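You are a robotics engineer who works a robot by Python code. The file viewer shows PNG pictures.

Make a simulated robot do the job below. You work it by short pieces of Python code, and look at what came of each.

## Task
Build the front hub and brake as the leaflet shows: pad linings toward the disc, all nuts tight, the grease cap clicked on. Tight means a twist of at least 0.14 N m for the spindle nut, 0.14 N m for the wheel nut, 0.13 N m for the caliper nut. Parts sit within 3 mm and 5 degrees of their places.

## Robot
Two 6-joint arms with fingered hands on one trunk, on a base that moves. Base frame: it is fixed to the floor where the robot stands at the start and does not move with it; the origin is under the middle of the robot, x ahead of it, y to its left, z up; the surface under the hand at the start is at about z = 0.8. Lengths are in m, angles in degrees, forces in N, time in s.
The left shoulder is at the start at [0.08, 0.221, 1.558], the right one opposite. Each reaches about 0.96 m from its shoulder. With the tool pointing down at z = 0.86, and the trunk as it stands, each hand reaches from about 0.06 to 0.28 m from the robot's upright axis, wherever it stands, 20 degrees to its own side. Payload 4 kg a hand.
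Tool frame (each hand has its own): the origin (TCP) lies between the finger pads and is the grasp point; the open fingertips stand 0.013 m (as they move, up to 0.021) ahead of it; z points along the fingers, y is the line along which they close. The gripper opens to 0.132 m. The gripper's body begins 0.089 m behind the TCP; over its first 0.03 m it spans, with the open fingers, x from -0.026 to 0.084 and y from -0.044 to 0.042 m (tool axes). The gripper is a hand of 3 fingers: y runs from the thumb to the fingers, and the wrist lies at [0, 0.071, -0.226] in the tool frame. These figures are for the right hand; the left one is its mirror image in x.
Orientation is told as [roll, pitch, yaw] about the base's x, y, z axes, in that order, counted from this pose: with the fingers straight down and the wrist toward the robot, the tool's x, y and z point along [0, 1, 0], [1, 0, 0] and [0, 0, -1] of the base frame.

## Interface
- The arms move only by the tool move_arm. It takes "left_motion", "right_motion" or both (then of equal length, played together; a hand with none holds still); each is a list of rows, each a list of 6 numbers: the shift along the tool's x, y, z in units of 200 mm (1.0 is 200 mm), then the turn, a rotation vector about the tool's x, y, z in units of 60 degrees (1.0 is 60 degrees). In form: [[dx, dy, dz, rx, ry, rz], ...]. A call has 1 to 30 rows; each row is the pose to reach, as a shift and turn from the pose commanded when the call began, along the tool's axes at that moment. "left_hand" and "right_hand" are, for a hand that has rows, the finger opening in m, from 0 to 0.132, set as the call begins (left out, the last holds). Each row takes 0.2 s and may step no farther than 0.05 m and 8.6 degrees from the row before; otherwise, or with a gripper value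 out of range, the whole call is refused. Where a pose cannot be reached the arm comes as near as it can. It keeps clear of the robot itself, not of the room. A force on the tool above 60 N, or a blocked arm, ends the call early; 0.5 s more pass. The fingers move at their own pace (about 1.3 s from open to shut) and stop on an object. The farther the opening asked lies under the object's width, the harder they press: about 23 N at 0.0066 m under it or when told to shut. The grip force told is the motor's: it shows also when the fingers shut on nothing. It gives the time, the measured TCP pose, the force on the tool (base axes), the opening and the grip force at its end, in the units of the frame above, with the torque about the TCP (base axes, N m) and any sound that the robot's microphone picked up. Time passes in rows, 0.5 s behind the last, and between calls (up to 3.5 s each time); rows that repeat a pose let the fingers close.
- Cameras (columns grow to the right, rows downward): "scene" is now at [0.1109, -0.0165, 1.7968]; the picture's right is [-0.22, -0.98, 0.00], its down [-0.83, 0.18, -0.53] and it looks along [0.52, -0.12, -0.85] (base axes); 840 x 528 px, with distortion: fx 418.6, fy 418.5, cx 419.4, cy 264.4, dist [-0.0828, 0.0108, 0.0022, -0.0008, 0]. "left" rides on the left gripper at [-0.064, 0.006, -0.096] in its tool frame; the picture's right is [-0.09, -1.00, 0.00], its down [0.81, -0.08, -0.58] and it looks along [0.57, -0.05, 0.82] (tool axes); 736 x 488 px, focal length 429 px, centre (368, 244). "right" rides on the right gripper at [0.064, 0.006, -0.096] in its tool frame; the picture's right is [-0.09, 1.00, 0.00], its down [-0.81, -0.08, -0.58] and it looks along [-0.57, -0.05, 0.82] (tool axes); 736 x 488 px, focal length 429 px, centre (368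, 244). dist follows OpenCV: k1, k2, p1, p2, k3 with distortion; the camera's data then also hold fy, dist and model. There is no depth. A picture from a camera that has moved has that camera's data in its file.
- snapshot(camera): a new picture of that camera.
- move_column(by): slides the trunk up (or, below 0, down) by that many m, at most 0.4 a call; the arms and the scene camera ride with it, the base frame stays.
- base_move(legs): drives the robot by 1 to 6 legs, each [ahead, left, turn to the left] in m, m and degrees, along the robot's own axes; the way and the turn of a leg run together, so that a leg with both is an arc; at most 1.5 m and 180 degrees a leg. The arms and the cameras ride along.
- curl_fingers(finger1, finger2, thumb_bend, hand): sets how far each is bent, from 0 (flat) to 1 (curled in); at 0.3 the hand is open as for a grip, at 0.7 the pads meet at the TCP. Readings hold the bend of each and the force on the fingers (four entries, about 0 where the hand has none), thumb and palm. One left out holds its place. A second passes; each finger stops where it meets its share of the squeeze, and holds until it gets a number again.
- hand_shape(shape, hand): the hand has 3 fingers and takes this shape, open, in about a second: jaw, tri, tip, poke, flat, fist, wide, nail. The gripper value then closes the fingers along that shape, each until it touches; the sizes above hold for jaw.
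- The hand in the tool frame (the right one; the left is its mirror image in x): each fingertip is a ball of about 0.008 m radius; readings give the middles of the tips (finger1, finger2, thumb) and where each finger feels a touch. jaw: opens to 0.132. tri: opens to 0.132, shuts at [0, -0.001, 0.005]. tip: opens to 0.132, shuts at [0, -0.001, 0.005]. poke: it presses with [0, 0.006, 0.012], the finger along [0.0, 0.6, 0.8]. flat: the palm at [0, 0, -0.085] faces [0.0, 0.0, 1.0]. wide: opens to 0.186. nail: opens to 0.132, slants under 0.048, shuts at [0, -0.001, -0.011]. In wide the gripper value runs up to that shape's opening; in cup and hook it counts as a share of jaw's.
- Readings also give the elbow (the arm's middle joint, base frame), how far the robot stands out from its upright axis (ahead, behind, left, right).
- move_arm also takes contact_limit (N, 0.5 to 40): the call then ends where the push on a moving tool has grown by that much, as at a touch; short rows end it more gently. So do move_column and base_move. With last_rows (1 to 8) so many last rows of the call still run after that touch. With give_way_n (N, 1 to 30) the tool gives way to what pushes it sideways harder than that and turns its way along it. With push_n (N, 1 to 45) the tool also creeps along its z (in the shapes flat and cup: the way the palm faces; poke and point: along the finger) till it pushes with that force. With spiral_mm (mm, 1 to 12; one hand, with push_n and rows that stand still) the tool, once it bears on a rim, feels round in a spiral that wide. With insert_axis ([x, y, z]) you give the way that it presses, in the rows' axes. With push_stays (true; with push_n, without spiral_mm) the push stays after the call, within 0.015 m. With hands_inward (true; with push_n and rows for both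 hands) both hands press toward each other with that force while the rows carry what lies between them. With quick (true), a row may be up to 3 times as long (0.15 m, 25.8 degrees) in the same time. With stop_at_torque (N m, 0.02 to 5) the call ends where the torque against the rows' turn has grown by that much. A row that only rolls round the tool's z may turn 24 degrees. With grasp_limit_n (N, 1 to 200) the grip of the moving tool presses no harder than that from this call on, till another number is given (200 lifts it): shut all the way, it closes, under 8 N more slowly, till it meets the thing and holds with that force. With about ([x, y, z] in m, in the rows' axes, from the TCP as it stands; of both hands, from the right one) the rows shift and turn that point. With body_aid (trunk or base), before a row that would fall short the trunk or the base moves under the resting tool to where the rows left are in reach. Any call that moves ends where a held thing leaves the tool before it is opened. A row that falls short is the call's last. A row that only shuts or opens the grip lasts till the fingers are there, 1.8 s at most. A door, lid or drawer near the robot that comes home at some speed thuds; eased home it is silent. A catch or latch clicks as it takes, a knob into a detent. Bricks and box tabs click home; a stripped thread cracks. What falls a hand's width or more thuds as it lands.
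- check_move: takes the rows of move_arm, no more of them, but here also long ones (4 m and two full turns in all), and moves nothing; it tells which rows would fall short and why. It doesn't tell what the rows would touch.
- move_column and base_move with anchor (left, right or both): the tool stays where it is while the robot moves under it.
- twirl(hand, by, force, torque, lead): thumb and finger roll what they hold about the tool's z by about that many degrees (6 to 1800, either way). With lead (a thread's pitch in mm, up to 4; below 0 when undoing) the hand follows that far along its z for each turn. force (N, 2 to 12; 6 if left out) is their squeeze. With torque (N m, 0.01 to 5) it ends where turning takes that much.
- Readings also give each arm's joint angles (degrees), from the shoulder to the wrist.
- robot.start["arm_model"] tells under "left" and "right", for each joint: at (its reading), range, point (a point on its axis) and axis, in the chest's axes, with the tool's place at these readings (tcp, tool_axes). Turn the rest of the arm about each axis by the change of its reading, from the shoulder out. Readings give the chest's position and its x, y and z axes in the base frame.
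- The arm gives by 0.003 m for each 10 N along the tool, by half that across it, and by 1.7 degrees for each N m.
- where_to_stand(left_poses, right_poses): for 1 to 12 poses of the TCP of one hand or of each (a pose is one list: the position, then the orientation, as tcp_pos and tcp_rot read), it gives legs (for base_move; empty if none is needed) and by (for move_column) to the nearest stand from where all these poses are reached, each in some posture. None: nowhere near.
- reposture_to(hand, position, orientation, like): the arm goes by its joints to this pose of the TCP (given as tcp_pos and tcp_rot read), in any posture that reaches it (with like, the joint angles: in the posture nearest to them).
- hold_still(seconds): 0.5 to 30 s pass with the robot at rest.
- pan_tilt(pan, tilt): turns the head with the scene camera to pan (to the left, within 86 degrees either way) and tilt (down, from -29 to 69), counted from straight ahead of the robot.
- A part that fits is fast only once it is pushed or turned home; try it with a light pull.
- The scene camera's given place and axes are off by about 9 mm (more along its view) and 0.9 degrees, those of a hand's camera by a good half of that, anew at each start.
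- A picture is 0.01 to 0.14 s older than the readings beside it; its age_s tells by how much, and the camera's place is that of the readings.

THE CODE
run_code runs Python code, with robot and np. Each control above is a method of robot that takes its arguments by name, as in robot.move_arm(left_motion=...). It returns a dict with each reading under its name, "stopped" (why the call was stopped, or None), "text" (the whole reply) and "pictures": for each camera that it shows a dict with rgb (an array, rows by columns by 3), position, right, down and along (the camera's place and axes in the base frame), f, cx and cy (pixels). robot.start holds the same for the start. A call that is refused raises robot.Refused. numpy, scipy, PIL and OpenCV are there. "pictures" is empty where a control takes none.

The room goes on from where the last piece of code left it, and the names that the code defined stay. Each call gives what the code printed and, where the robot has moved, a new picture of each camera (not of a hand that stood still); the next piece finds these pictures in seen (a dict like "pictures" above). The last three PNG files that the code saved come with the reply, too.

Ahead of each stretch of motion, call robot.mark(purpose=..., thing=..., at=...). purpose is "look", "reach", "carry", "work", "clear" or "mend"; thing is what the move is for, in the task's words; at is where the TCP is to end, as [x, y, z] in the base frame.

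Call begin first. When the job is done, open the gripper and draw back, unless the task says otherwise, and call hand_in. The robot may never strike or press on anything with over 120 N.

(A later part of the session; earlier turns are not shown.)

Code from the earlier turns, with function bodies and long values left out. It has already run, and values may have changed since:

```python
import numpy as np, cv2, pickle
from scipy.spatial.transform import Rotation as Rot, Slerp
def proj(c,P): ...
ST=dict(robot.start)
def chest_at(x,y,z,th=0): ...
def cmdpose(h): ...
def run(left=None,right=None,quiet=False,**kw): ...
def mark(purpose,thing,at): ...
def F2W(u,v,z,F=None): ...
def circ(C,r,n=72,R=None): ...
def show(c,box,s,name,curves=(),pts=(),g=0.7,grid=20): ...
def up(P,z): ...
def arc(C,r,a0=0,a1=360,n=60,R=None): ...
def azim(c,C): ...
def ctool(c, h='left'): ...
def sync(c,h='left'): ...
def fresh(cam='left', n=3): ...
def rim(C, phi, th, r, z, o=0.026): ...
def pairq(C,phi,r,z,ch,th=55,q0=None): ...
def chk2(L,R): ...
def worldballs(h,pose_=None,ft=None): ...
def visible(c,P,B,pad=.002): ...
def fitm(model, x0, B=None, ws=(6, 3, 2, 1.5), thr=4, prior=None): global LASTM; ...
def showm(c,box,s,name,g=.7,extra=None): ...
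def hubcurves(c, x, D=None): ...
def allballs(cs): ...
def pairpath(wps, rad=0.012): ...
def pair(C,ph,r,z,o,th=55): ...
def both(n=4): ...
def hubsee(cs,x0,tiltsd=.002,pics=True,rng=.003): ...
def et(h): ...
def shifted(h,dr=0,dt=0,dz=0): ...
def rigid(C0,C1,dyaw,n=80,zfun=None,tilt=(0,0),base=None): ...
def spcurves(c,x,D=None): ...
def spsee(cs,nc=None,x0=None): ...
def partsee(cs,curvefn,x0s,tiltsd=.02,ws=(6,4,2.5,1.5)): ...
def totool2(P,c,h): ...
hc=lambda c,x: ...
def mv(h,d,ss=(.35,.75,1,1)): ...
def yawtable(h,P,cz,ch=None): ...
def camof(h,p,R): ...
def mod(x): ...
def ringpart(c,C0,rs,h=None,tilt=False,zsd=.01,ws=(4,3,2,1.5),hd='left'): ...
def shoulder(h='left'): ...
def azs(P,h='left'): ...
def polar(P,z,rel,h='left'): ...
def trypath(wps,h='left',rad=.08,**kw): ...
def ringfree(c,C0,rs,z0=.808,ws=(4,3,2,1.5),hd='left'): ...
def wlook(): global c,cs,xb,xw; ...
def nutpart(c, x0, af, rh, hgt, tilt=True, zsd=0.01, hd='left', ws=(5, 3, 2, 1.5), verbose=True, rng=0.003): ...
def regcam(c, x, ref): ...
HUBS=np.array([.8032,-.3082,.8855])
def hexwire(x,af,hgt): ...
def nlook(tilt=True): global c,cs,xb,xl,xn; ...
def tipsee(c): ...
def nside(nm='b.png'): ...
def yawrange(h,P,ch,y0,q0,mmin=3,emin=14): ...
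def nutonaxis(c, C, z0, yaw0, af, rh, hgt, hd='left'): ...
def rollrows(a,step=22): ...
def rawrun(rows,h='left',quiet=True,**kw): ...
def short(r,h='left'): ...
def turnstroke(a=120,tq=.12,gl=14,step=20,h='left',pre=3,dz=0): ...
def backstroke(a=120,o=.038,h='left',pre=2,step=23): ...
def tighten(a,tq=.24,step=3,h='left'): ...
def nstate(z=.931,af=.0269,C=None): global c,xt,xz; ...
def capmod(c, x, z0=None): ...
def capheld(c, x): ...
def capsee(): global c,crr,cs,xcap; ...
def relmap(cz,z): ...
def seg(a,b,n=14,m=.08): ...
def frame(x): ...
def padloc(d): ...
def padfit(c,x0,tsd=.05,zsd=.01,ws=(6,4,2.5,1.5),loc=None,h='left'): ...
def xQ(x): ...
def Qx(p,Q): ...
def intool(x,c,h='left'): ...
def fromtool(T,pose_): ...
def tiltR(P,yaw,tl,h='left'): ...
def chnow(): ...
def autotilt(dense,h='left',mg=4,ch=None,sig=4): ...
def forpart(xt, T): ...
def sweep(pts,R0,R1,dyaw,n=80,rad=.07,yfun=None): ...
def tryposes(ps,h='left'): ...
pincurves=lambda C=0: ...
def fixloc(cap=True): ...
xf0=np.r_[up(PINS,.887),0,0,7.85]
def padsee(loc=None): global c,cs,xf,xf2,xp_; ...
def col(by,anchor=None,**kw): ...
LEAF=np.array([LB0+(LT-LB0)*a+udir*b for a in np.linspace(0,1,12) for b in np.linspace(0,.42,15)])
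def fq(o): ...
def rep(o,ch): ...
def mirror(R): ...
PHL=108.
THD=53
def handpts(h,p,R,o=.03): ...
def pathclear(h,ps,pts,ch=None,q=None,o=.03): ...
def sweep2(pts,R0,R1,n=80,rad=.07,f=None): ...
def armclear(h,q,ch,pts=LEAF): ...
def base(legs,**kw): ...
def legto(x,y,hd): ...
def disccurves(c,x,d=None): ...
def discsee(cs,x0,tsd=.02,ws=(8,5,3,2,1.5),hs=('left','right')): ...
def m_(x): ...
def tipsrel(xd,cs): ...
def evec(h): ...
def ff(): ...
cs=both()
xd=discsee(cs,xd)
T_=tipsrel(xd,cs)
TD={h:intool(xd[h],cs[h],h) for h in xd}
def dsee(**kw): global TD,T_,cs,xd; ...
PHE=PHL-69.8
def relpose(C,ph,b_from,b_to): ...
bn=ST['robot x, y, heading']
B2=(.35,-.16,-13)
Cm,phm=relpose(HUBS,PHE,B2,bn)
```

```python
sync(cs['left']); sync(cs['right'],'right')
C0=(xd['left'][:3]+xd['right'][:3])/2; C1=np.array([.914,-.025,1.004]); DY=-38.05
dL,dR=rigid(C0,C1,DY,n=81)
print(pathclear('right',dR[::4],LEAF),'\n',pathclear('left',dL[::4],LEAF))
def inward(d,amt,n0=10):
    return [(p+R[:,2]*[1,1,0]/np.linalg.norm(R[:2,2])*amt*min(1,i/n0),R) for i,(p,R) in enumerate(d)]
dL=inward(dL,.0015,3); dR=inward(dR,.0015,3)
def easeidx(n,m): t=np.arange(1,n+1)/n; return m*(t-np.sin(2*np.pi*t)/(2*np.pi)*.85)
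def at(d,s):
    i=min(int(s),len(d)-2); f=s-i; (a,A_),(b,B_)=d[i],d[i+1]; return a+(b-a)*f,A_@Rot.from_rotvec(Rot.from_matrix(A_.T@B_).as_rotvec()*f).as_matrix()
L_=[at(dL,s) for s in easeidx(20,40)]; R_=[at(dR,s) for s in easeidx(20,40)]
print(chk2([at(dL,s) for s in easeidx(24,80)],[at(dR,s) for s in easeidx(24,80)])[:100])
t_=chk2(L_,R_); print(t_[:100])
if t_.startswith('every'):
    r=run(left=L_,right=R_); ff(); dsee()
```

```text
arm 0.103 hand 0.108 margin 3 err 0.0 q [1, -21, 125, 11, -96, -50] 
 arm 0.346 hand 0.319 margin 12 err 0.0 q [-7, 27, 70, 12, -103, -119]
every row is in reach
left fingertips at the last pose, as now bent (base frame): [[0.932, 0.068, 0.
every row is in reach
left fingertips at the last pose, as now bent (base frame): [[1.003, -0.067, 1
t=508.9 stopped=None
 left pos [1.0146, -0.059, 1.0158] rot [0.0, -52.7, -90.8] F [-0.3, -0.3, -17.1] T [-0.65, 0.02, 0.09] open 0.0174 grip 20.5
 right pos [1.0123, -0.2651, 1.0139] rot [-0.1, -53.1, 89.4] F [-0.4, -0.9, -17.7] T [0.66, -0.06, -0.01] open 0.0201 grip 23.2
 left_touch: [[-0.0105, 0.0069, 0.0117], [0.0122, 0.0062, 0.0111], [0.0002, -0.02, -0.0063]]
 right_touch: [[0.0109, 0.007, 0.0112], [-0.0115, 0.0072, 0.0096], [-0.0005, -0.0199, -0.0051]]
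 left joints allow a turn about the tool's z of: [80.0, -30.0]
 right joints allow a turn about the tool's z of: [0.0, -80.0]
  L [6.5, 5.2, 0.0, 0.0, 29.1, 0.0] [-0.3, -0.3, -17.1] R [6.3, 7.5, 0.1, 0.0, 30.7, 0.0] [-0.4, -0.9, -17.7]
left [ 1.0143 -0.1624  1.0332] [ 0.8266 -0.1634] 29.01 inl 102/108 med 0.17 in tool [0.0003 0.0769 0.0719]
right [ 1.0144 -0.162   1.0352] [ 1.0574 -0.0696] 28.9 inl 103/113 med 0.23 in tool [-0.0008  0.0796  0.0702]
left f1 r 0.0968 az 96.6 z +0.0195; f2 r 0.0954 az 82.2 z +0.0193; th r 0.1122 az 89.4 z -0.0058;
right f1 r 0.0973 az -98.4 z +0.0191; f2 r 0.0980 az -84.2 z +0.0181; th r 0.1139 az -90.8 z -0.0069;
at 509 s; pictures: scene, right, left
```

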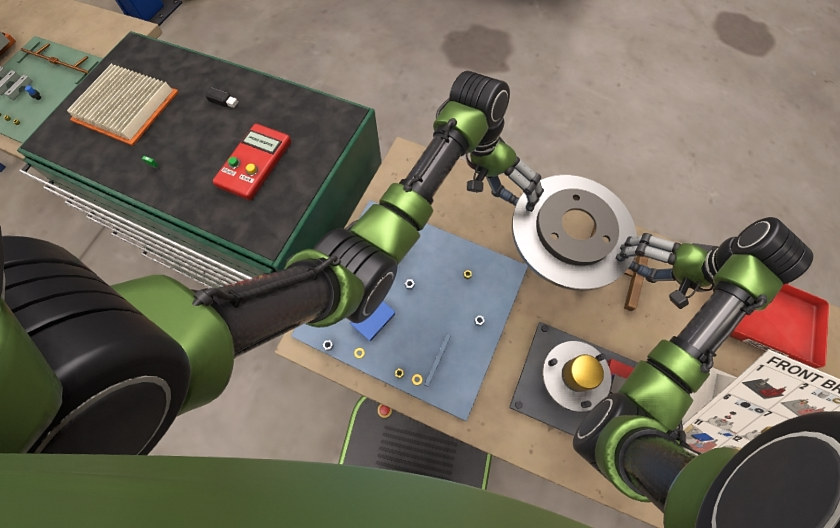

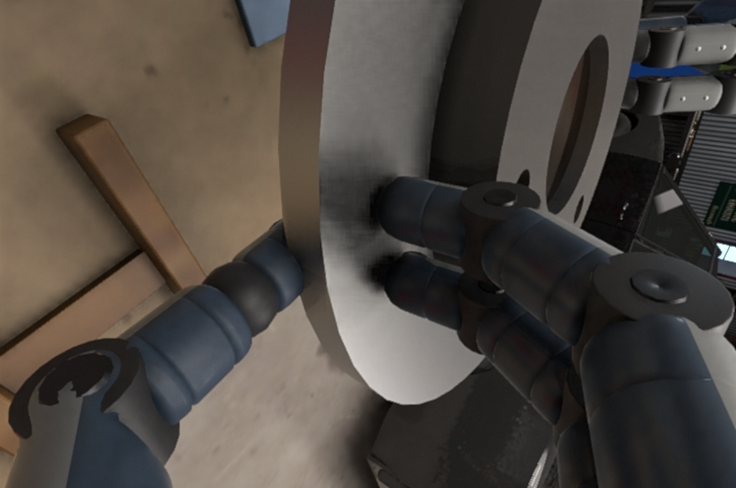

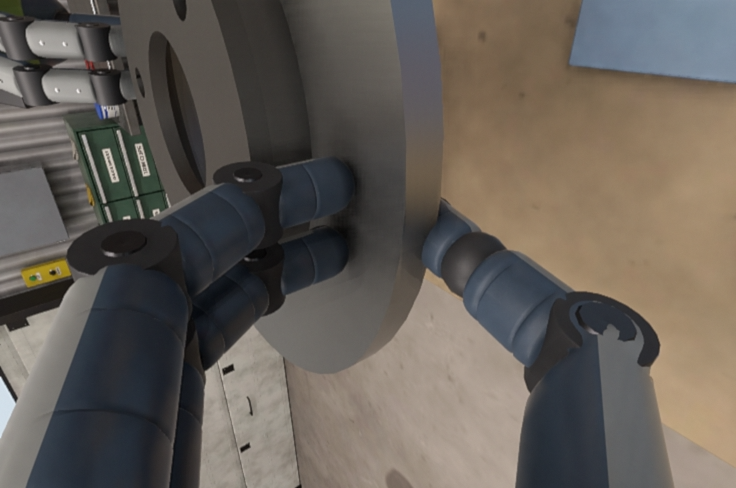

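```python
print(ST['right_joint angles'],ST['left_joint angles'])
dL2=inward(dL[40:],.001,3); dR2=inward(dR[40:],.001,3)
L_=[at(dL2,s) for s in easeidx(20,40)]; R_=[at(dR2,s) for s in easeidx(20,40)]
print(pathclear('right',R_,LEAF))
t_=chk2(L_,R_); print(t_[:100])
if t_.startswith('every'):
    r=run(left=L_,right=R_); ff(); dsee()
```

```text
[30.0, 6.2, 0.0, 104.1, 14.0, -111.7, -95.4] [-20.6, 28.4, 0.0, 73.0, 12.9, -100.7, -86.7]
arm 0.120 hand 0.141 margin 4 err 0.0 q [1, -21, 125, 11, -95, -50]
every row is in reach
left fingertips at the last pose, as now bent (base frame): [[0.932, 0.068, 0.
!! off from commanded left [-0.0021  0.0027  0.0027] 0.5576028949616372
!! off from commanded right [-0.0047 -0.0008 -0.0029] 0.7909767758911712
t=513.3 stopped=None
 left pos [0.9449, 0.0722, 0.9877] rot [-0.5, -52.9, -109.5] F [0.0, 1.1, -18.7] T [-0.58, 0.16, 0.01] open 0.0184 grip 21.1
 right pos [0.8749, -0.121, 0.9801] rot [-0.8, -53.3, 70.7] F [-0.2, -0.3, -16.7] T [0.66, -0.19, -0.01] open 0.0196 grip 23.3
 left_touch: [[-0.0085, 0.0056, 0.0096], [0.0142, 0.0049, 0.0101], [-0.0004, -0.0205, -0.0061]]
 right_touch: [[0.0128, 0.0073, 0.0108], [-0.0092, 0.0069, 0.0111], [0.0002, -0.0205, -0.0044]]
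 left joints allow a turn about the tool's z of: [60.0, -20.0]
 right joints allow a turn about the tool's z of: [150.0, -90.0]
  L [4.7, 4.9, 0.1, 0.0, 27.8, 0.0] [0.0, 1.1, -18.7] R [8.1, 7.5, 0.0, 0.0, 31.8, 0.0] [-0.2, -0.3, -16.7]
left [ 0.9097 -0.0254  1.0028] [ 1.1944 -0.6445] 9.73 inl 108/114 med 0.18 in tool [0.0001 0.0748 0.0729]
right [ 0.9108 -0.0238  1.0032] [ 1.4245 -0.5239] 9.72 inl 107/115 med 0.24 in tool [-0.0005  0.0799  0.0702]
left f1 r 0.0964 az 76.7 z +0.0194; f2 r 0.0973 az 63.1 z +0.0189; th r 0.1113 az 70.4 z -0.0058;
right f1 r 0.0974 az -117.6 z +0.0191; f2 r 0.0983 az -103.5 z +0.0183; th r 0.1142 az -110.0 z -0.0068;
at 513 s; pictures: scene, right, left
```

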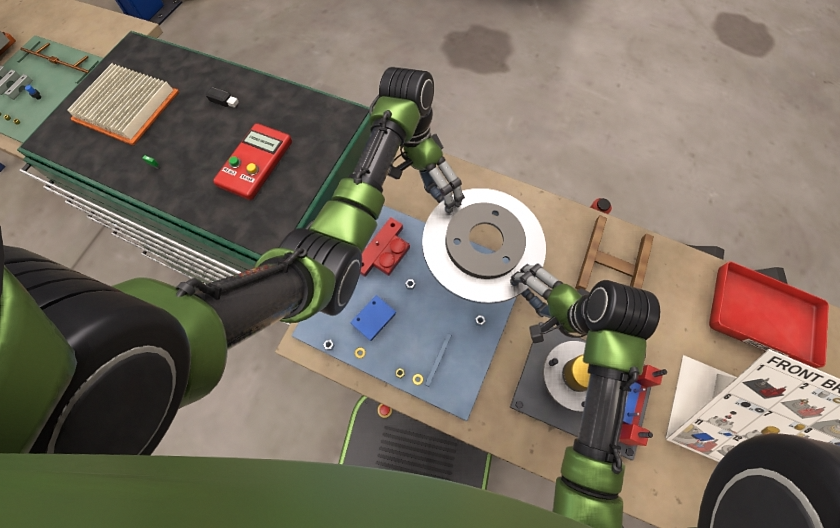

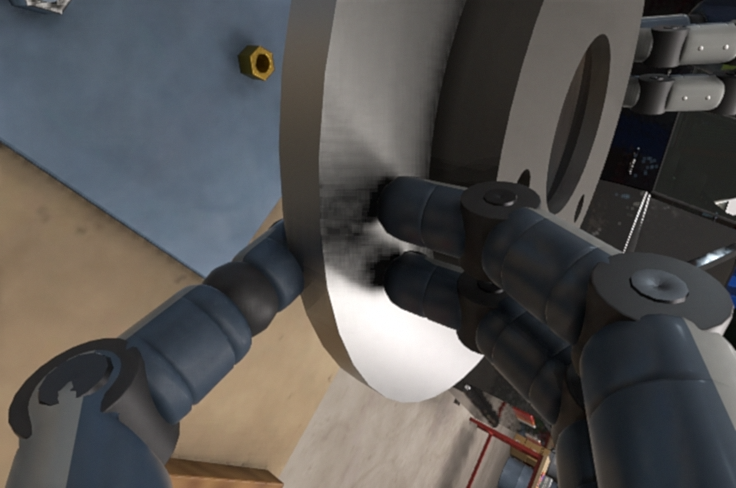

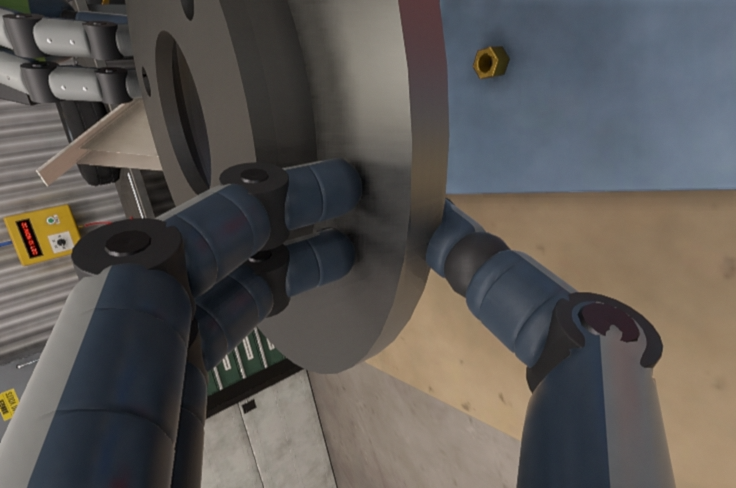

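```python
def dmean(): return (xd['left']+xd['right'])/2
def dmove(d=(0,0,0),dyaw=0,tilt=(0,0),n=4,hold=0,**kw):
    sync(cs['left']); sync(cs['right'],'right'); C=dmean()[:3]
    dL,dR=rigid(C,C+np.array(d,float),dyaw,n=21,tilt=tilt); ii=list(easeidx(n,20))+[20]*hold
    r=run(left=[at(dL,s) for s in ii],right=[at(dR,s) for s in ii],**kw); ff(); return r
x_=dmean(); r=dmove((0,0,.002),0,-x_[3:5])
dsee(); x_=dmean()
bn=ST['robot x, y, heading']; dth=-22.15-x_[5]; a=np.radians(dth); Q=np.array([[np.cos(a),-np.sin(a)],[np.sin(a),np.cos(a)]])
bt=HUBS[:2]-Q@(x_[:2]-bn[:2]); print(bt,bn[2]+dth,legto(*bt,bn[2]+dth))
```

```text
t=514.4 stopped=None
 left pos [0.946, 0.0733, 0.9865] rot [-1.0, -54.4, -109.0] F [0.5, 1.9, -18.3] T [-0.54, 0.13, -0.01] open 0.0183 grip 21.2
 right pos [0.8766, -0.1209, 0.9858] rot [-1.0, -51.9, 70.8] F [-0.7, -2.2, -14.9] T [0.7, -0.18, 0.04] open 0.0196 grip 22.5
 left_touch: [[-0.0093, 0.0061, 0.0099], [0.0139, 0.0046, 0.0104], [0.0003, -0.0215, -0.0057]]
 right_touch: [[0.0143, 0.0072, 0.0108], [-0.0093, 0.0072, 0.0113], [0.0002, -0.0205, -0.0033]]
 left joints allow a turn about the tool's z of: [60.0, -20.0]
 right joints allow a turn about the tool's z of: [50.0, -90.0]
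  L [4.6, 5.6, 0.1, 0.0, 28.5, 0.0] [0.5, 1.9, -18.3] R [8.8, 6.9, 0.1, 0.1, 31.6, 0.0] [-0.7, -2.2, -14.9]
left [ 0.9097 -0.0245  1.0044] [-0.2223 -0.1141] 10.11 inl 107/113 med 0.17 in tool [0.0005 0.0749 0.0729]
right [ 0.9127 -0.0247  1.0058] [-0.03   -0.0805] 9.95 inl 105/116 med 0.22 in tool [-0.0001  0.0799  0.0703]
left f1 r 0.0965 az 77.0 z +0.0192; f2 r 0.0973 az 63.3 z +0.0186; th r 0.1113 az 70.6 z -0.0061;
right f1 r 0.0975 az -117.4 z +0.0191; f2 r 0.0984 az -103.3 z +0.0184; th r 0.1143 az -109.8 z -0.0067;
[ 0.3514 -0.1584] -13.178881779363586 [-0.09976919440872878, -0.015200323080313825, -32.178881779363586]
at 514 s; pictures: scene, right
```

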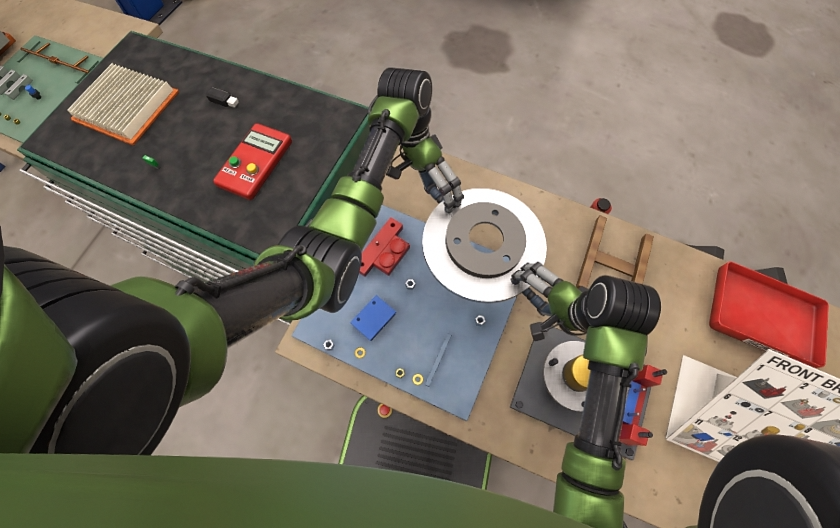

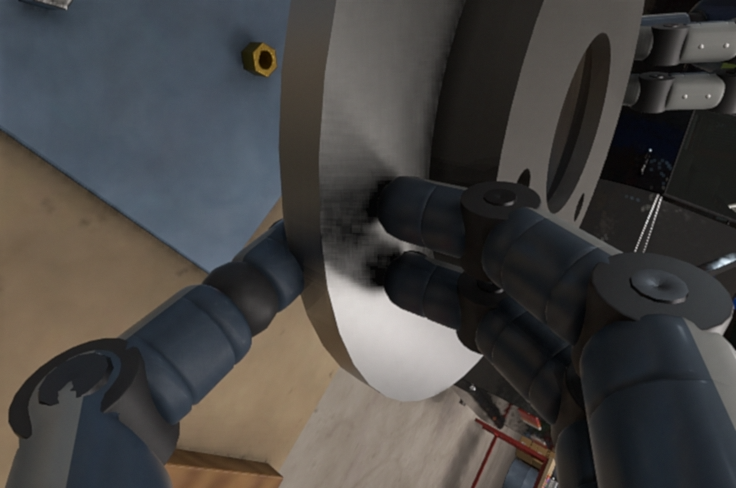

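```python
r=base([legto(*bt,bn[2]+dth)],contact_limit=15); ff(); dsee()
S17=fresh('scene',5)
```

```text
t=519.4 stopped=None
 left pos [0.8841, -0.2452, 0.9854] rot [-1.1, -54.6, -141.3] F [0.9, 0.0, -18.2] T [-0.39, 0.4, 0.0] open 0.0183 grip 21.2
 right pos [0.7226, -0.3719, 0.9854] rot [-1.1, -52.0, 38.6] F [-1.3, -0.8, -15.9] T [0.48, -0.55, 0.02] open 0.0196 grip 23.1
 left_touch: [[-0.0077, 0.0051, 0.0104], [0.0151, 0.005, 0.0101], [0.0002, -0.0211, -0.0067]]
 right_touch: [[0.0135, 0.007, 0.0111], [-0.009, 0.0063, 0.0109], [-0.0002, -0.0207, -0.0047]]
[0.3503, -0.1631, -13.5] [0.3593, -0.1628, 1.4931]
  L [4.3, 5.3, 0.0, 0.0, 28.0, 0.0] [0.9, 0.0, -18.2] R [9.0, 7.4, 0.0, 0.0, 32.4, 0.0] [-1.3, -0.8, -15.9]
left [ 0.8035 -0.3103  1.0055] [-0.2763  0.0962] -22.2 inl 105/112 med 0.20 in tool [0.0006 0.0747 0.0732]
right [ 0.8048 -0.3089  1.0051] [-0.0747 -0.0088] -22.26 inl 108/113 med 0.27 in tool [-0.0002  0.0797  0.0706]
left f1 r 0.0966 az 44.7 z +0.0192; f2 r 0.0974 az 31.1 z +0.0186; th r 0.1113 az 38.4 z -0.0061;
right f1 r 0.0975 az -149.7 z +0.0191; f2 r 0.0984 az -135.6 z +0.0184; th r 0.1142 az -142.1 z -0.0068;
at 519 s; pictures: scene, right, left
```

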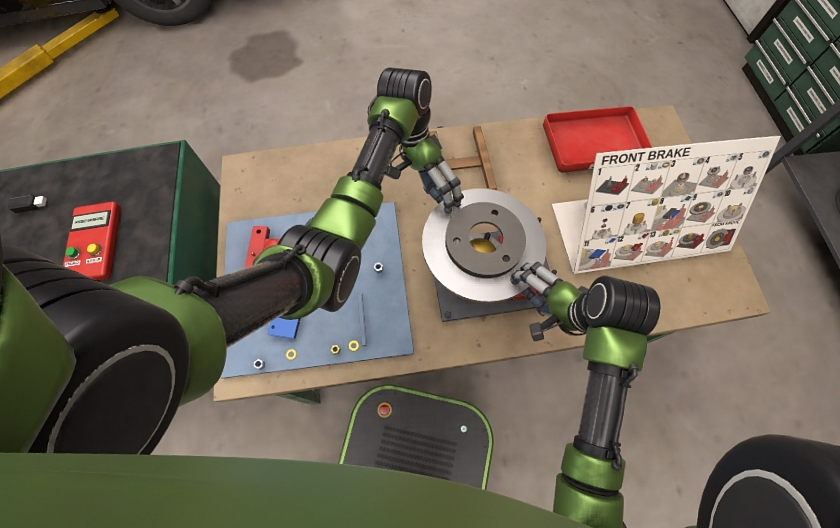

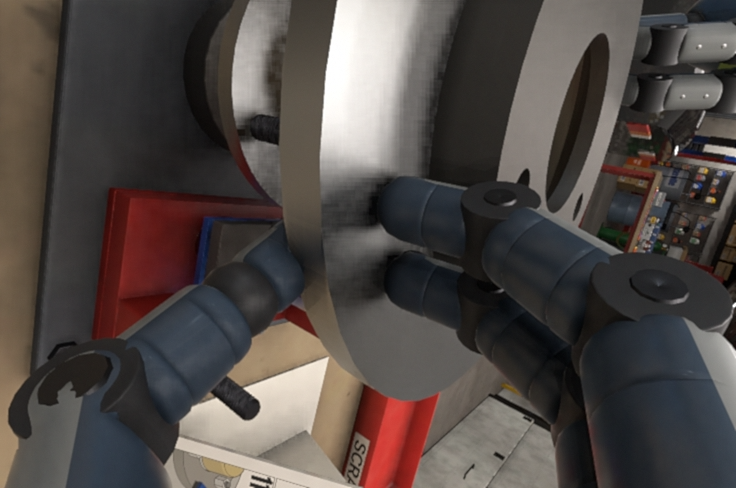

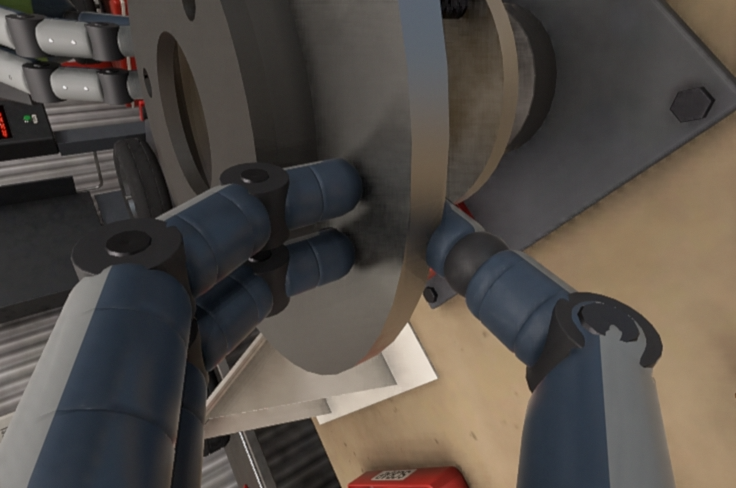

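```python
r=col(-.054,contact_limit=8); ff(); dsee()
S17=fresh('scene',8)
u=np.ravel(proj(S17,up(HUBS,.945))); box=(int(u[0])-55,int(u[1])-50,int(u[0])+55,int(u[1])+50)
xs_,q=fitm(lambda x:disccurves(S17,x),dmean(),None,ws=(4,3,2,1.5),prior=[.02,.02,.0005,.003,.003,3]); print(xs_,q)
showm(S17,box,9,'a.png',g=.7)
```

```text
t=523.3 stopped=None
 left pos [0.8853, -0.2441, 0.9323] rot [-1.1, -54.6, -141.3] F [0.9, 0.8, -18.7] T [-0.37, 0.43, 0.02] open 0.0179 grip 20.8
 right pos [0.7223, -0.3721, 0.9337] rot [-2.0, -52.1, 39.2] F [-0.9, -0.5, -16.4] T [0.5, -0.56, 0.03] open 0.0197 grip 23.0
 left_touch: [[-0.0081, 0.0046, 0.0099], [0.0151, 0.005, 0.0091], [-0.0005, -0.0207, -0.0057]]
 right_touch: [[0.0154, 0.0066, 0.0105], [-0.0073, 0.0072, 0.0106], [0.0001, -0.0202, -0.0041]]
[0.3598, -0.1629, 1.4414]
  L [5.2, 5.0, 0.0, 0.1, 28.5, 0.1] [0.9, 0.8, -18.7] R [8.3, 8.6, 0.1, 0.0, 32.8, 0.0] [-0.9, -0.5, -16.4]
left [ 0.8037 -0.308   0.9515] [-0.5008  0.1023] -22.21 inl 104/111 med 0.18 in tool [0.0008 0.0748 0.0732]
right [ 0.8053 -0.3075  0.9518] [-0.398  -0.0066] -22.06 inl 106/116 med 0.25 in tool [-0.      0.0795  0.0712]
left f1 r 0.0966 az 44.7 z +0.0189; f2 r 0.0973 az 31.1 z +0.0183; th r 0.1112 az 38.4 z -0.0064;
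right f1 r 0.0978 az -149.5 z +0.0193; f2 r 0.0981 az -135.2 z +0.0206; th r 0.1145 az -141.9 z -0.0065;
[  0.8042  -0.307    0.9516  -0.0078   0.0006 -21.9055] inl 220/262 med 0.16
at 523 s; pictures: scene, right, left, a.png
```

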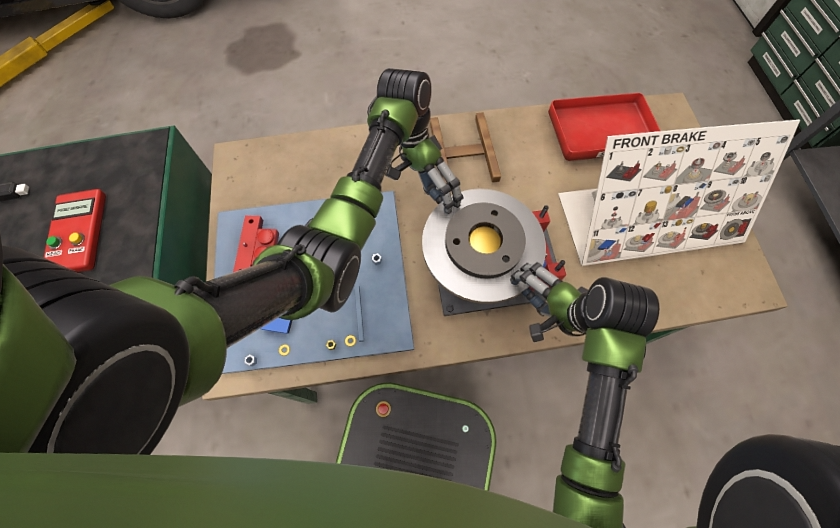

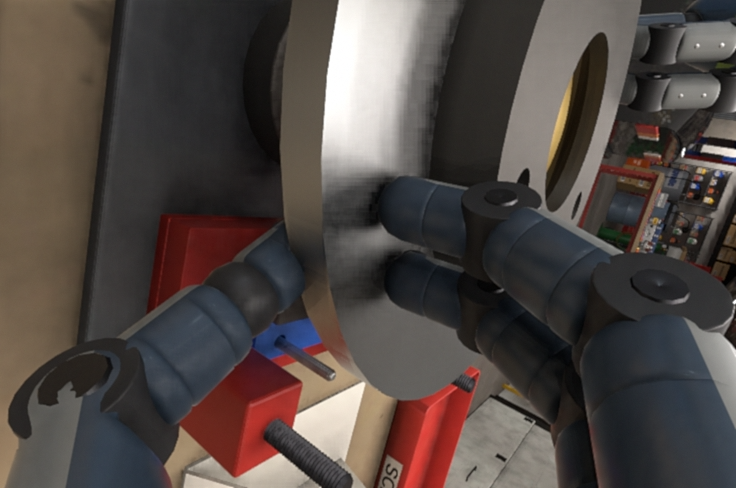

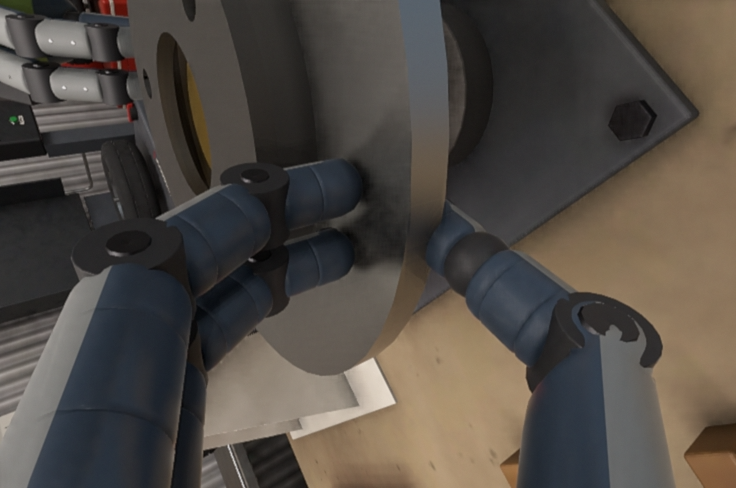

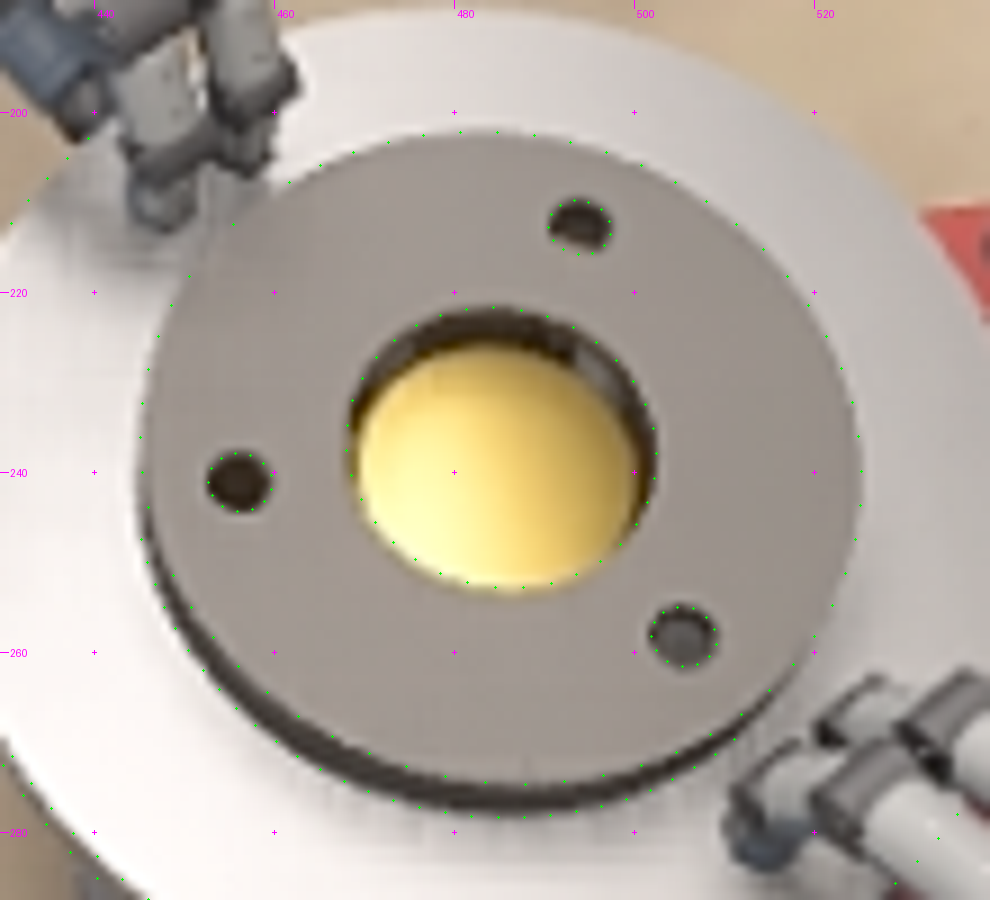

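```python
az=azim(S17,up(HUBS,.94))
for z in(.9395,.9405,.9415):
    xc_,q=fitm(lambda x:[(S17,arc([x[0],x[1],z],x[2],az+85,az+275,50))],[.8032,-.3082,.0295],None,ws=(1.8,1.5,1.2),prior=[.01,.01,.0005]); print(z,xc_,q,'disc-cap',xs_[:2]-xc_[:2])
show(S17,(464,216,506,258),22,'a.png',[circ([xc_[0],xc_[1],z],xc_[2])],g=.7)
cl=cs['left']
show(cl,(240,290,500,488),4,'b.png',[frame(xf0)(P) for P in fixloc(False)]+[circ(F2W(.0251,-.1308,.887),.0027)],g=.6)
```

```text
0.9395 [ 0.8039 -0.3076  0.0293] inl 50/50 med 0.10 disc-cap [0.0003 0.0006]
0.9405 [ 0.8034 -0.3074  0.0292] inl 50/50 med 0.11 disc-cap [0.0007 0.0004]
0.9415 [ 0.803  -0.3073  0.0292] inl 50/50 med 0.09 disc-cap [0.0012 0.0002]
at 523 s; pictures: a.png, b.png
```

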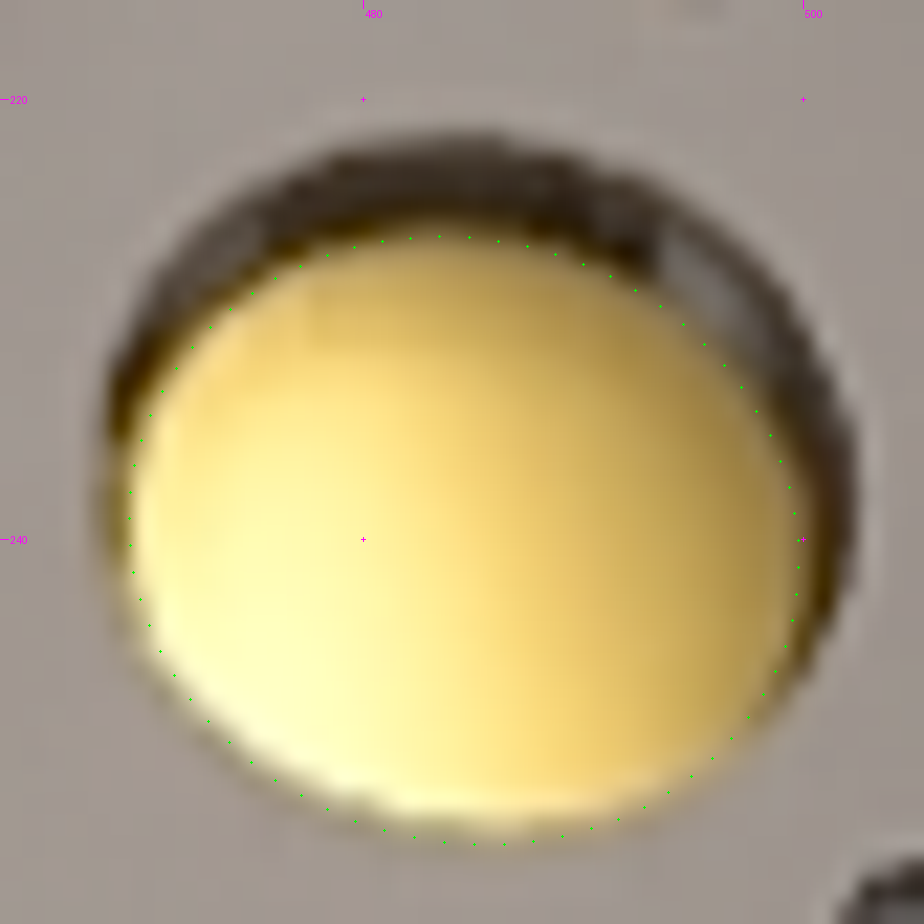

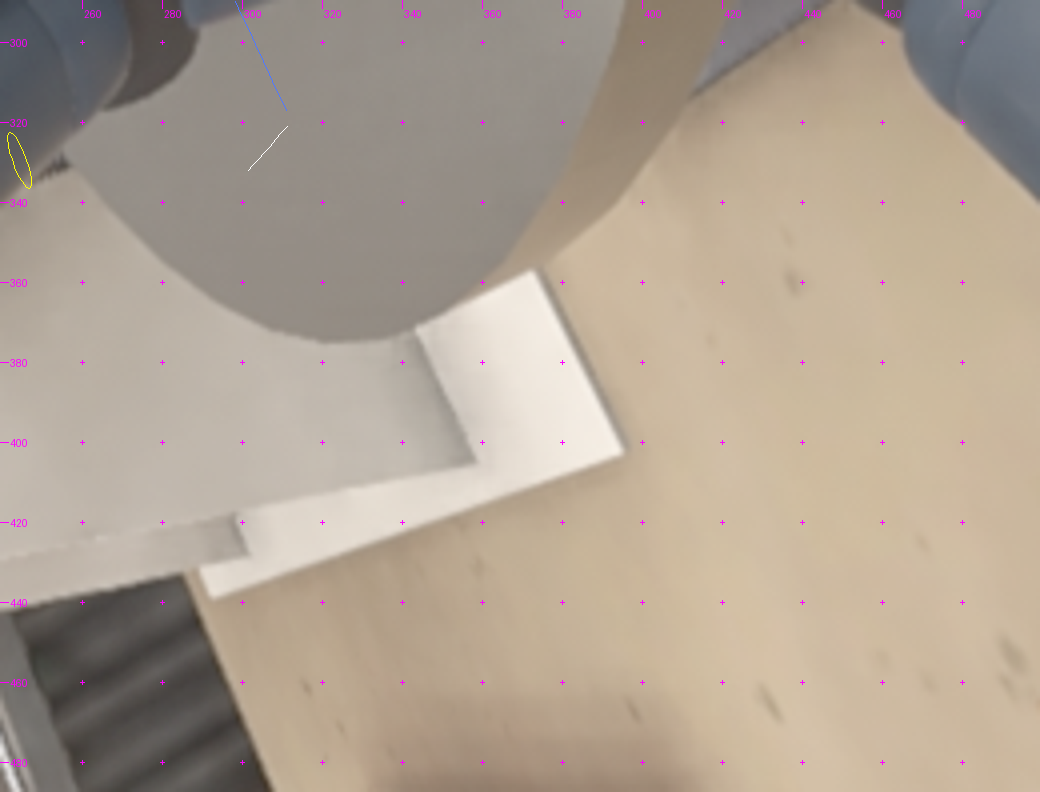

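```python
r=col(-.063,contact_limit=9); ff(); dsee()
S17=fresh('scene',8); u=np.ravel(proj(S17,up(HUBS,.9))); show(S17,(int(u[0])-60,int(u[1])-55,int(u[0])+60,int(u[1])+55),8,'a.png')
```

```text
t=526.5 stopped=the force on the tool changed by as much as was asked; the commanded pose is now the measured one
 left pos [0.8847, -0.2446, 0.8956] rot [-0.5, -54.7, -142.0] F [0.1, 0.0, -17.2] T [-0.48, 0.44, 0.04] open 0.0176 grip 22.5
 right pos [0.7223, -0.3718, 0.8957] rot [-3.3, -52.4, 40.3] F [0.5, 0.9, -17.7] T [0.39, -0.47, 0.01] open 0.0196 grip 22.9
 left_touch: [[-0.0072, 0.0052, 0.0098], [0.016, 0.0065, 0.01], [0.0005, -0.021, -0.0063]]
 right_touch: [[0.0142, 0.0067, 0.0113], [-0.0089, 0.0073, 0.0107], [0.0, -0.0198, -0.0048]]
[0.3597, -0.1614, 1.4041]
  L [5.8, 7.8, 0.0, 0.1, 30.5, 0.0] [0.1, 0.0, -17.2] R [6.3, 6.1, 0.0, 0.0, 30.0, 0.0] [0.5, 0.9, -17.7]
left [ 0.8028 -0.3085  0.9155] [-1.1526 -0.5509] -22.37 inl 69/73 med 0.12 in tool [0.0005 0.0746 0.0738]
right [ 0.8043 -0.3092  0.9149] [-1.1012 -0.5458] -22.02 inl 66/78 med 0.23 in tool [0.0002 0.0792 0.0712]
left f1 r 0.0985 az 45.1 z +0.0186; f2 r 0.0978 az 31.1 z +0.0188; th r 0.1117 az 38.6 z -0.0057;
right f1 r 0.0976 az -149.4 z +0.0189; f2 r 0.0987 az -135.0 z +0.0182; th r 0.1141 az -141.8 z -0.0071;
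at 526 s; pictures: scene, right, left, a.png
```

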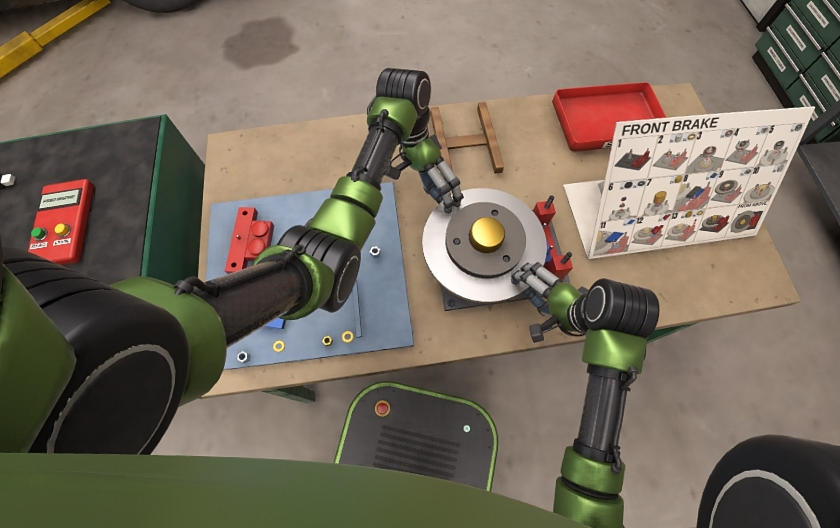

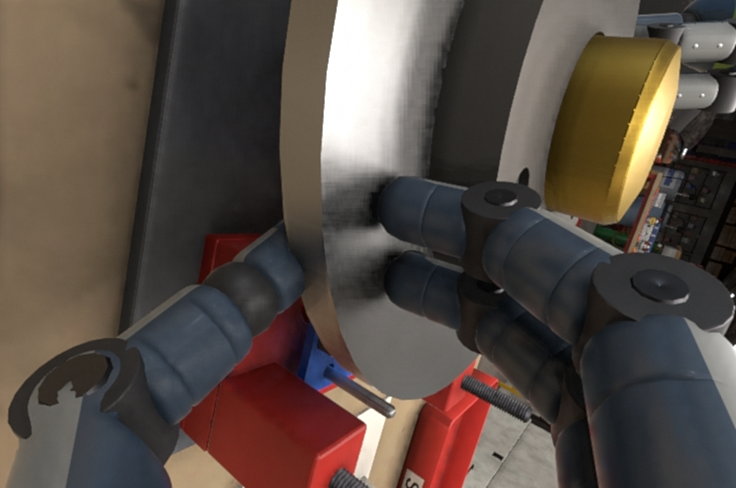

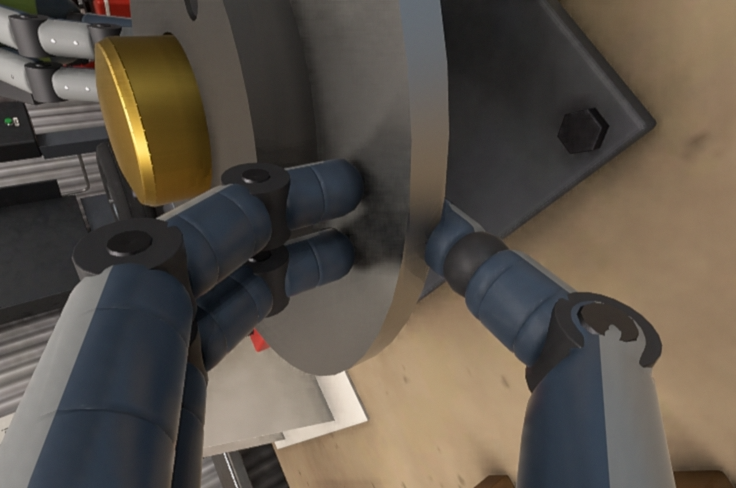

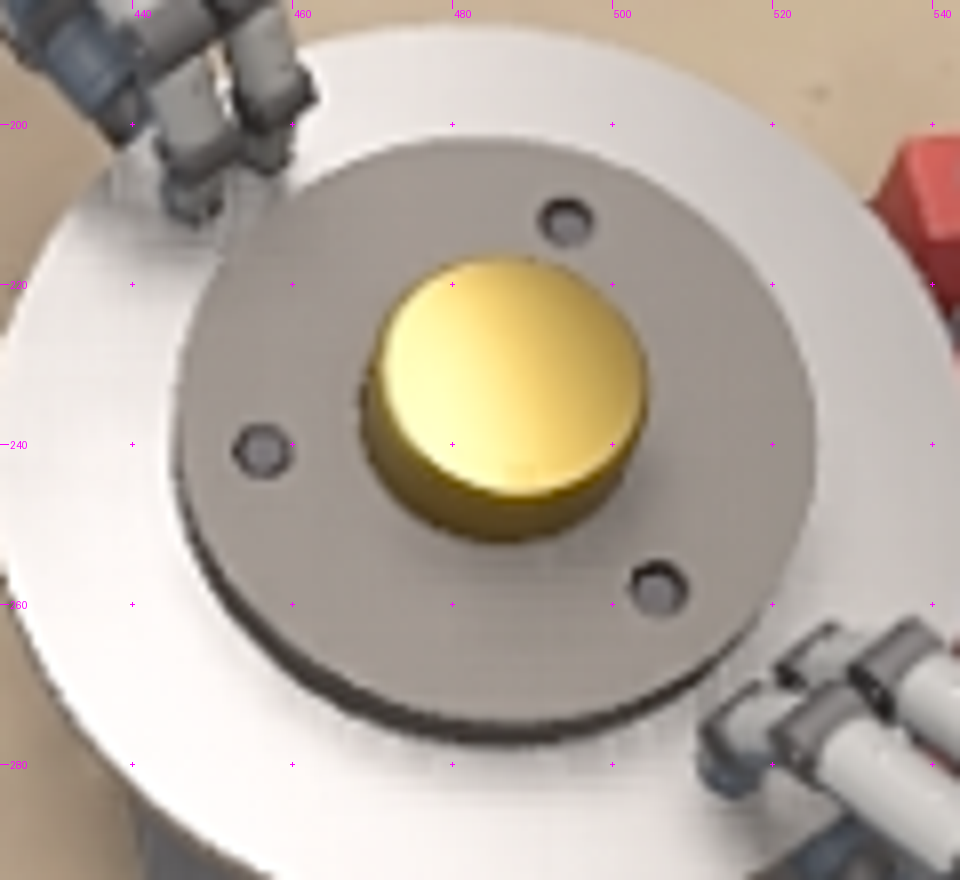

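```python
x_=dmean(); r=dmove((0,0,-.003),0,-x_[3:5]*.9,n=3)
r=col(-.026,contact_limit=13); ff(); dsee()
```

```text
t=528.3 stopped=None
 left pos [0.8847, -0.2452, 0.8923] rot [-2.5, -54.5, -140.3] F [-1.8, -1.0, -17.6] T [-0.45, 0.5, -0.01] open 0.0177 grip 20.3
 right pos [0.7222, -0.3739, 0.8926] rot [-1.3, -52.5, 38.5] F [1.4, 1.6, -17.4] T [0.38, -0.43, -0.04] open 0.0195 grip 23.1
 left_touch: [[-0.007, 0.0045, 0.0106], [0.0159, 0.0057, 0.0104], [0.0003, -0.0204, -0.005]]
 right_touch: [[0.0142, 0.0067, 0.0112], [-0.0093, 0.0079, 0.0114], [0.0004, -0.0206, -0.004]]
 left joints allow a turn about the tool's z of: [60.0, -20.0]
 right joints allow a turn about the tool's z of: [50.0, -90.0]
  L [6.7, 6.4, 0.0, 0.0, 29.8, 0.0] [-1.8, -1.0, -17.6] R [5.8, 5.8, 0.0, 0.0, 29.1, 0.0] [1.4, 1.6, -17.4]
t=530.6 stopped=the force on the tool changed by as much as was asked; the commanded pose is now the measured one
 left pos [0.8869, -0.2465, 0.8728] rot [-2.6, -54.3, -140.2] F [-1.5, -0.5, -9.1] T [-0.38, 0.38, 0.0] open 0.0168 grip 19.3
 right pos [0.7215, -0.3734, 0.8721] rot [-1.8, -52.7, 38.9] F [1.9, 0.8, -11.7] T [0.45, -0.42, -0.03] open 0.0183 grip 22.7
 left_touch: [[-0.0083, 0.0061, 0.0111], [0.0154, 0.006, 0.0106], [-0.0007, -0.0196, -0.0039]]
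 right_touch: [[0.0131, 0.0074, 0.0111], [-0.0084, 0.007, 0.0111], [0.0003, -0.0187, -0.0034]]
[0.3591, -0.1621, 1.3803]
  L [7.2, 7.0, 0.0, 0.0, 24.3, 0.1] [-1.5, -0.5, -9.1] R [10.2, 7.4, 0.0, 0.0, 28.4, 0.0] [1.9, 0.8, -11.7]
left [ 0.8037 -0.3096  0.8923] [0.087  0.0704] -22.89 inl 64/67 med 0.17 in tool [-0.0003  0.0758  0.0737]
right [ 0.8055 -0.3099  0.8917] [-0.0543  0.1819] -22.84 inl 69/94 med 0.33 in tool [-0.0002  0.0795  0.072 ]
left f1 r 0.0981 az 44.5 z +0.0185; f2 r 0.0980 az 30.6 z +0.0189; th r 0.1121 az 38.1 z -0.0040;
right f1 r 0.0985 az -149.9 z +0.0190; f2 r 0.0994 az -135.5 z +0.0184; th r 0.1128 az -142.4 z -0.0041;
at 531 s; pictures: scene, right, left
```

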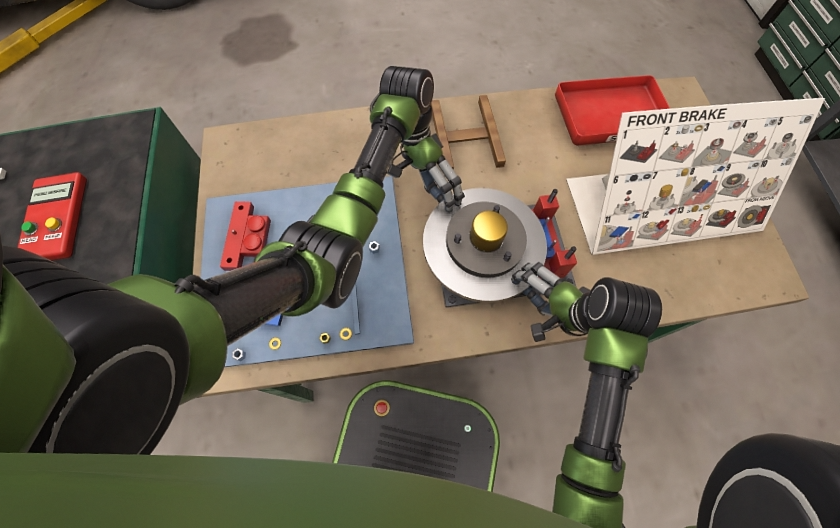

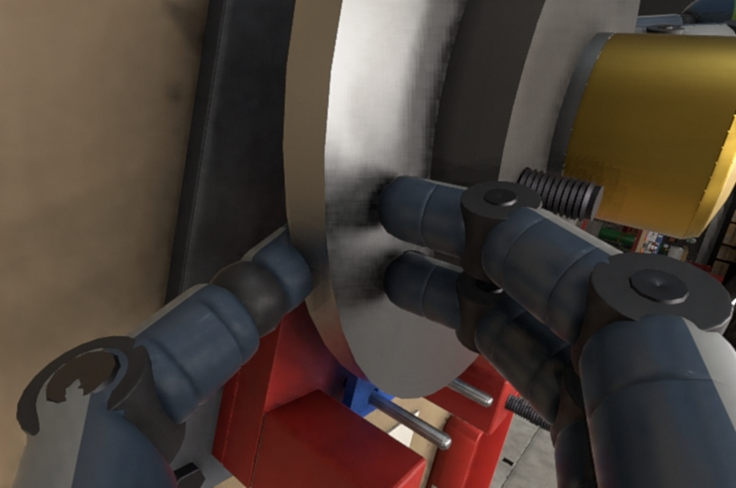

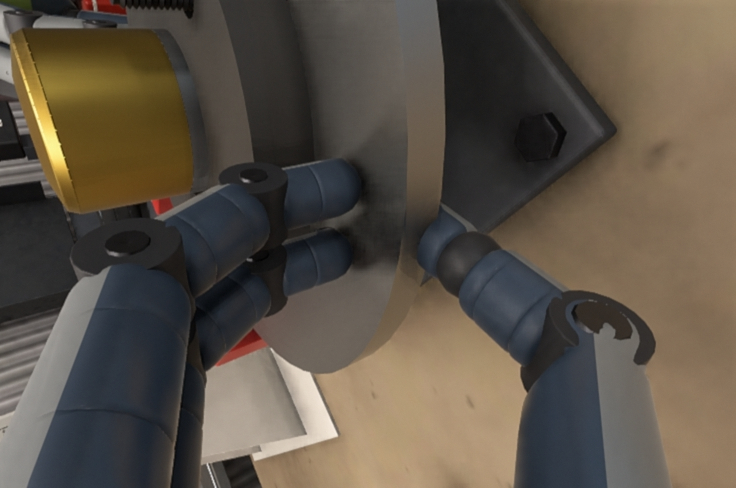

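```python
sync(cs['left']); sync(cs['right'],'right')
mark('clear','disc',cmdpose('left')[0]+evec('left')*.03+[0,0,.12])
r=run(left=mv('left',[0,0,-.002],(1,1,1)),right=mv('right',[0,0,-.002],(1,1,1)),left_hand=0.031,right_hand=0.031); ff()
r=run(left=mv('left',evec('left')*.03,(.2,.55,.85,1)),right=mv('right',evec('right')*.03,(.2,.55,.85,1))); ff()
cs=both(); xd=discsee(cs,np.r_[up(HUBS,.892),0,0,-22.5]); T_=tipsrel(xd,cs)
```

```text
t=532.7 stopped=None
 left pos [0.8864, -0.2462, 0.8712] rot [-2.7, -54.4, -140.2] F [0.2, -0.1, 0.1] T [0.01, 0.03, -0.01] open 0.0304 grip 0.0
 right pos [0.7226, -0.3738, 0.8697] rot [-1.7, -52.6, 38.8] F [1.4, -0.1, -0.2] T [0.01, -0.02, 0.01] open 0.0317 grip 0.1
 left_mean force: [-0.16, -0.05, -0.16]
 right_mean force: [-0.03, 0.03, -0.05]
 left joints allow a turn about the tool's z of: [60.0, -30.0]
 right joints allow a turn about the tool's z of: [60.0, -90.0]
  L [0.0, 0.1, 0.0, 0.0, 0.1, 0.1] [0.2, -0.1, 0.1] R [0.1, 0.0, 0.1, 0.0, 0.0, 0.1] [1.4, -0.1, -0.2]
t=534.1 stopped=None
 left pos [0.9112, -0.2281, 0.8707] rot [-2.7, -54.4, -140.2] F [0.1, 0.0, -0.5] T [0.0, 0.02, -0.01] open 0.0304 grip 0.0
 right pos [0.6994, -0.3902, 0.8714] rot [-1.7, -52.7, 38.9] F [0.7, 0.9, -0.1] T [0.0, 0.02, 0.01] open 0.0317 grip 0.1
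 left joints allow a turn about the tool's z of: [50.0, -40.0]
 right joints allow a turn about the tool's z of: [40.0, -90.0]
  L [0.0, 0.0, 0.0, 0.0, 0.0, 0.1] [0.1, 0.0, -0.5] R [0.0, 0.1, 0.1, 0.1, 0.0, 0.1] [0.7, 0.9, -0.1]
left [ 0.8057 -0.3096  0.8916] [0.1366 0.1126] -22.89 inl 66/78 med 0.25 in tool [-0.002   0.0952  0.0964]
right [ 0.8057 -0.3104  0.8922] [0.0653 0.0923] -22.4 inl 88/111 med 0.24 in tool [-0.0002  0.0984  0.0935]
left f1 r 0.1177 az 42.6 z +0.0265; f2 r 0.1170 az 30.7 z +0.0257; th r 0.1449 az 37.6 z -0.0126;
right f1 r 0.1168 az -148.7 z +0.0252; f2 r 0.1165 az -136.7 z +0.0247; th r 0.1463 az -142.4 z -0.0114;
at 534 s; pictures: scene, right, left
```

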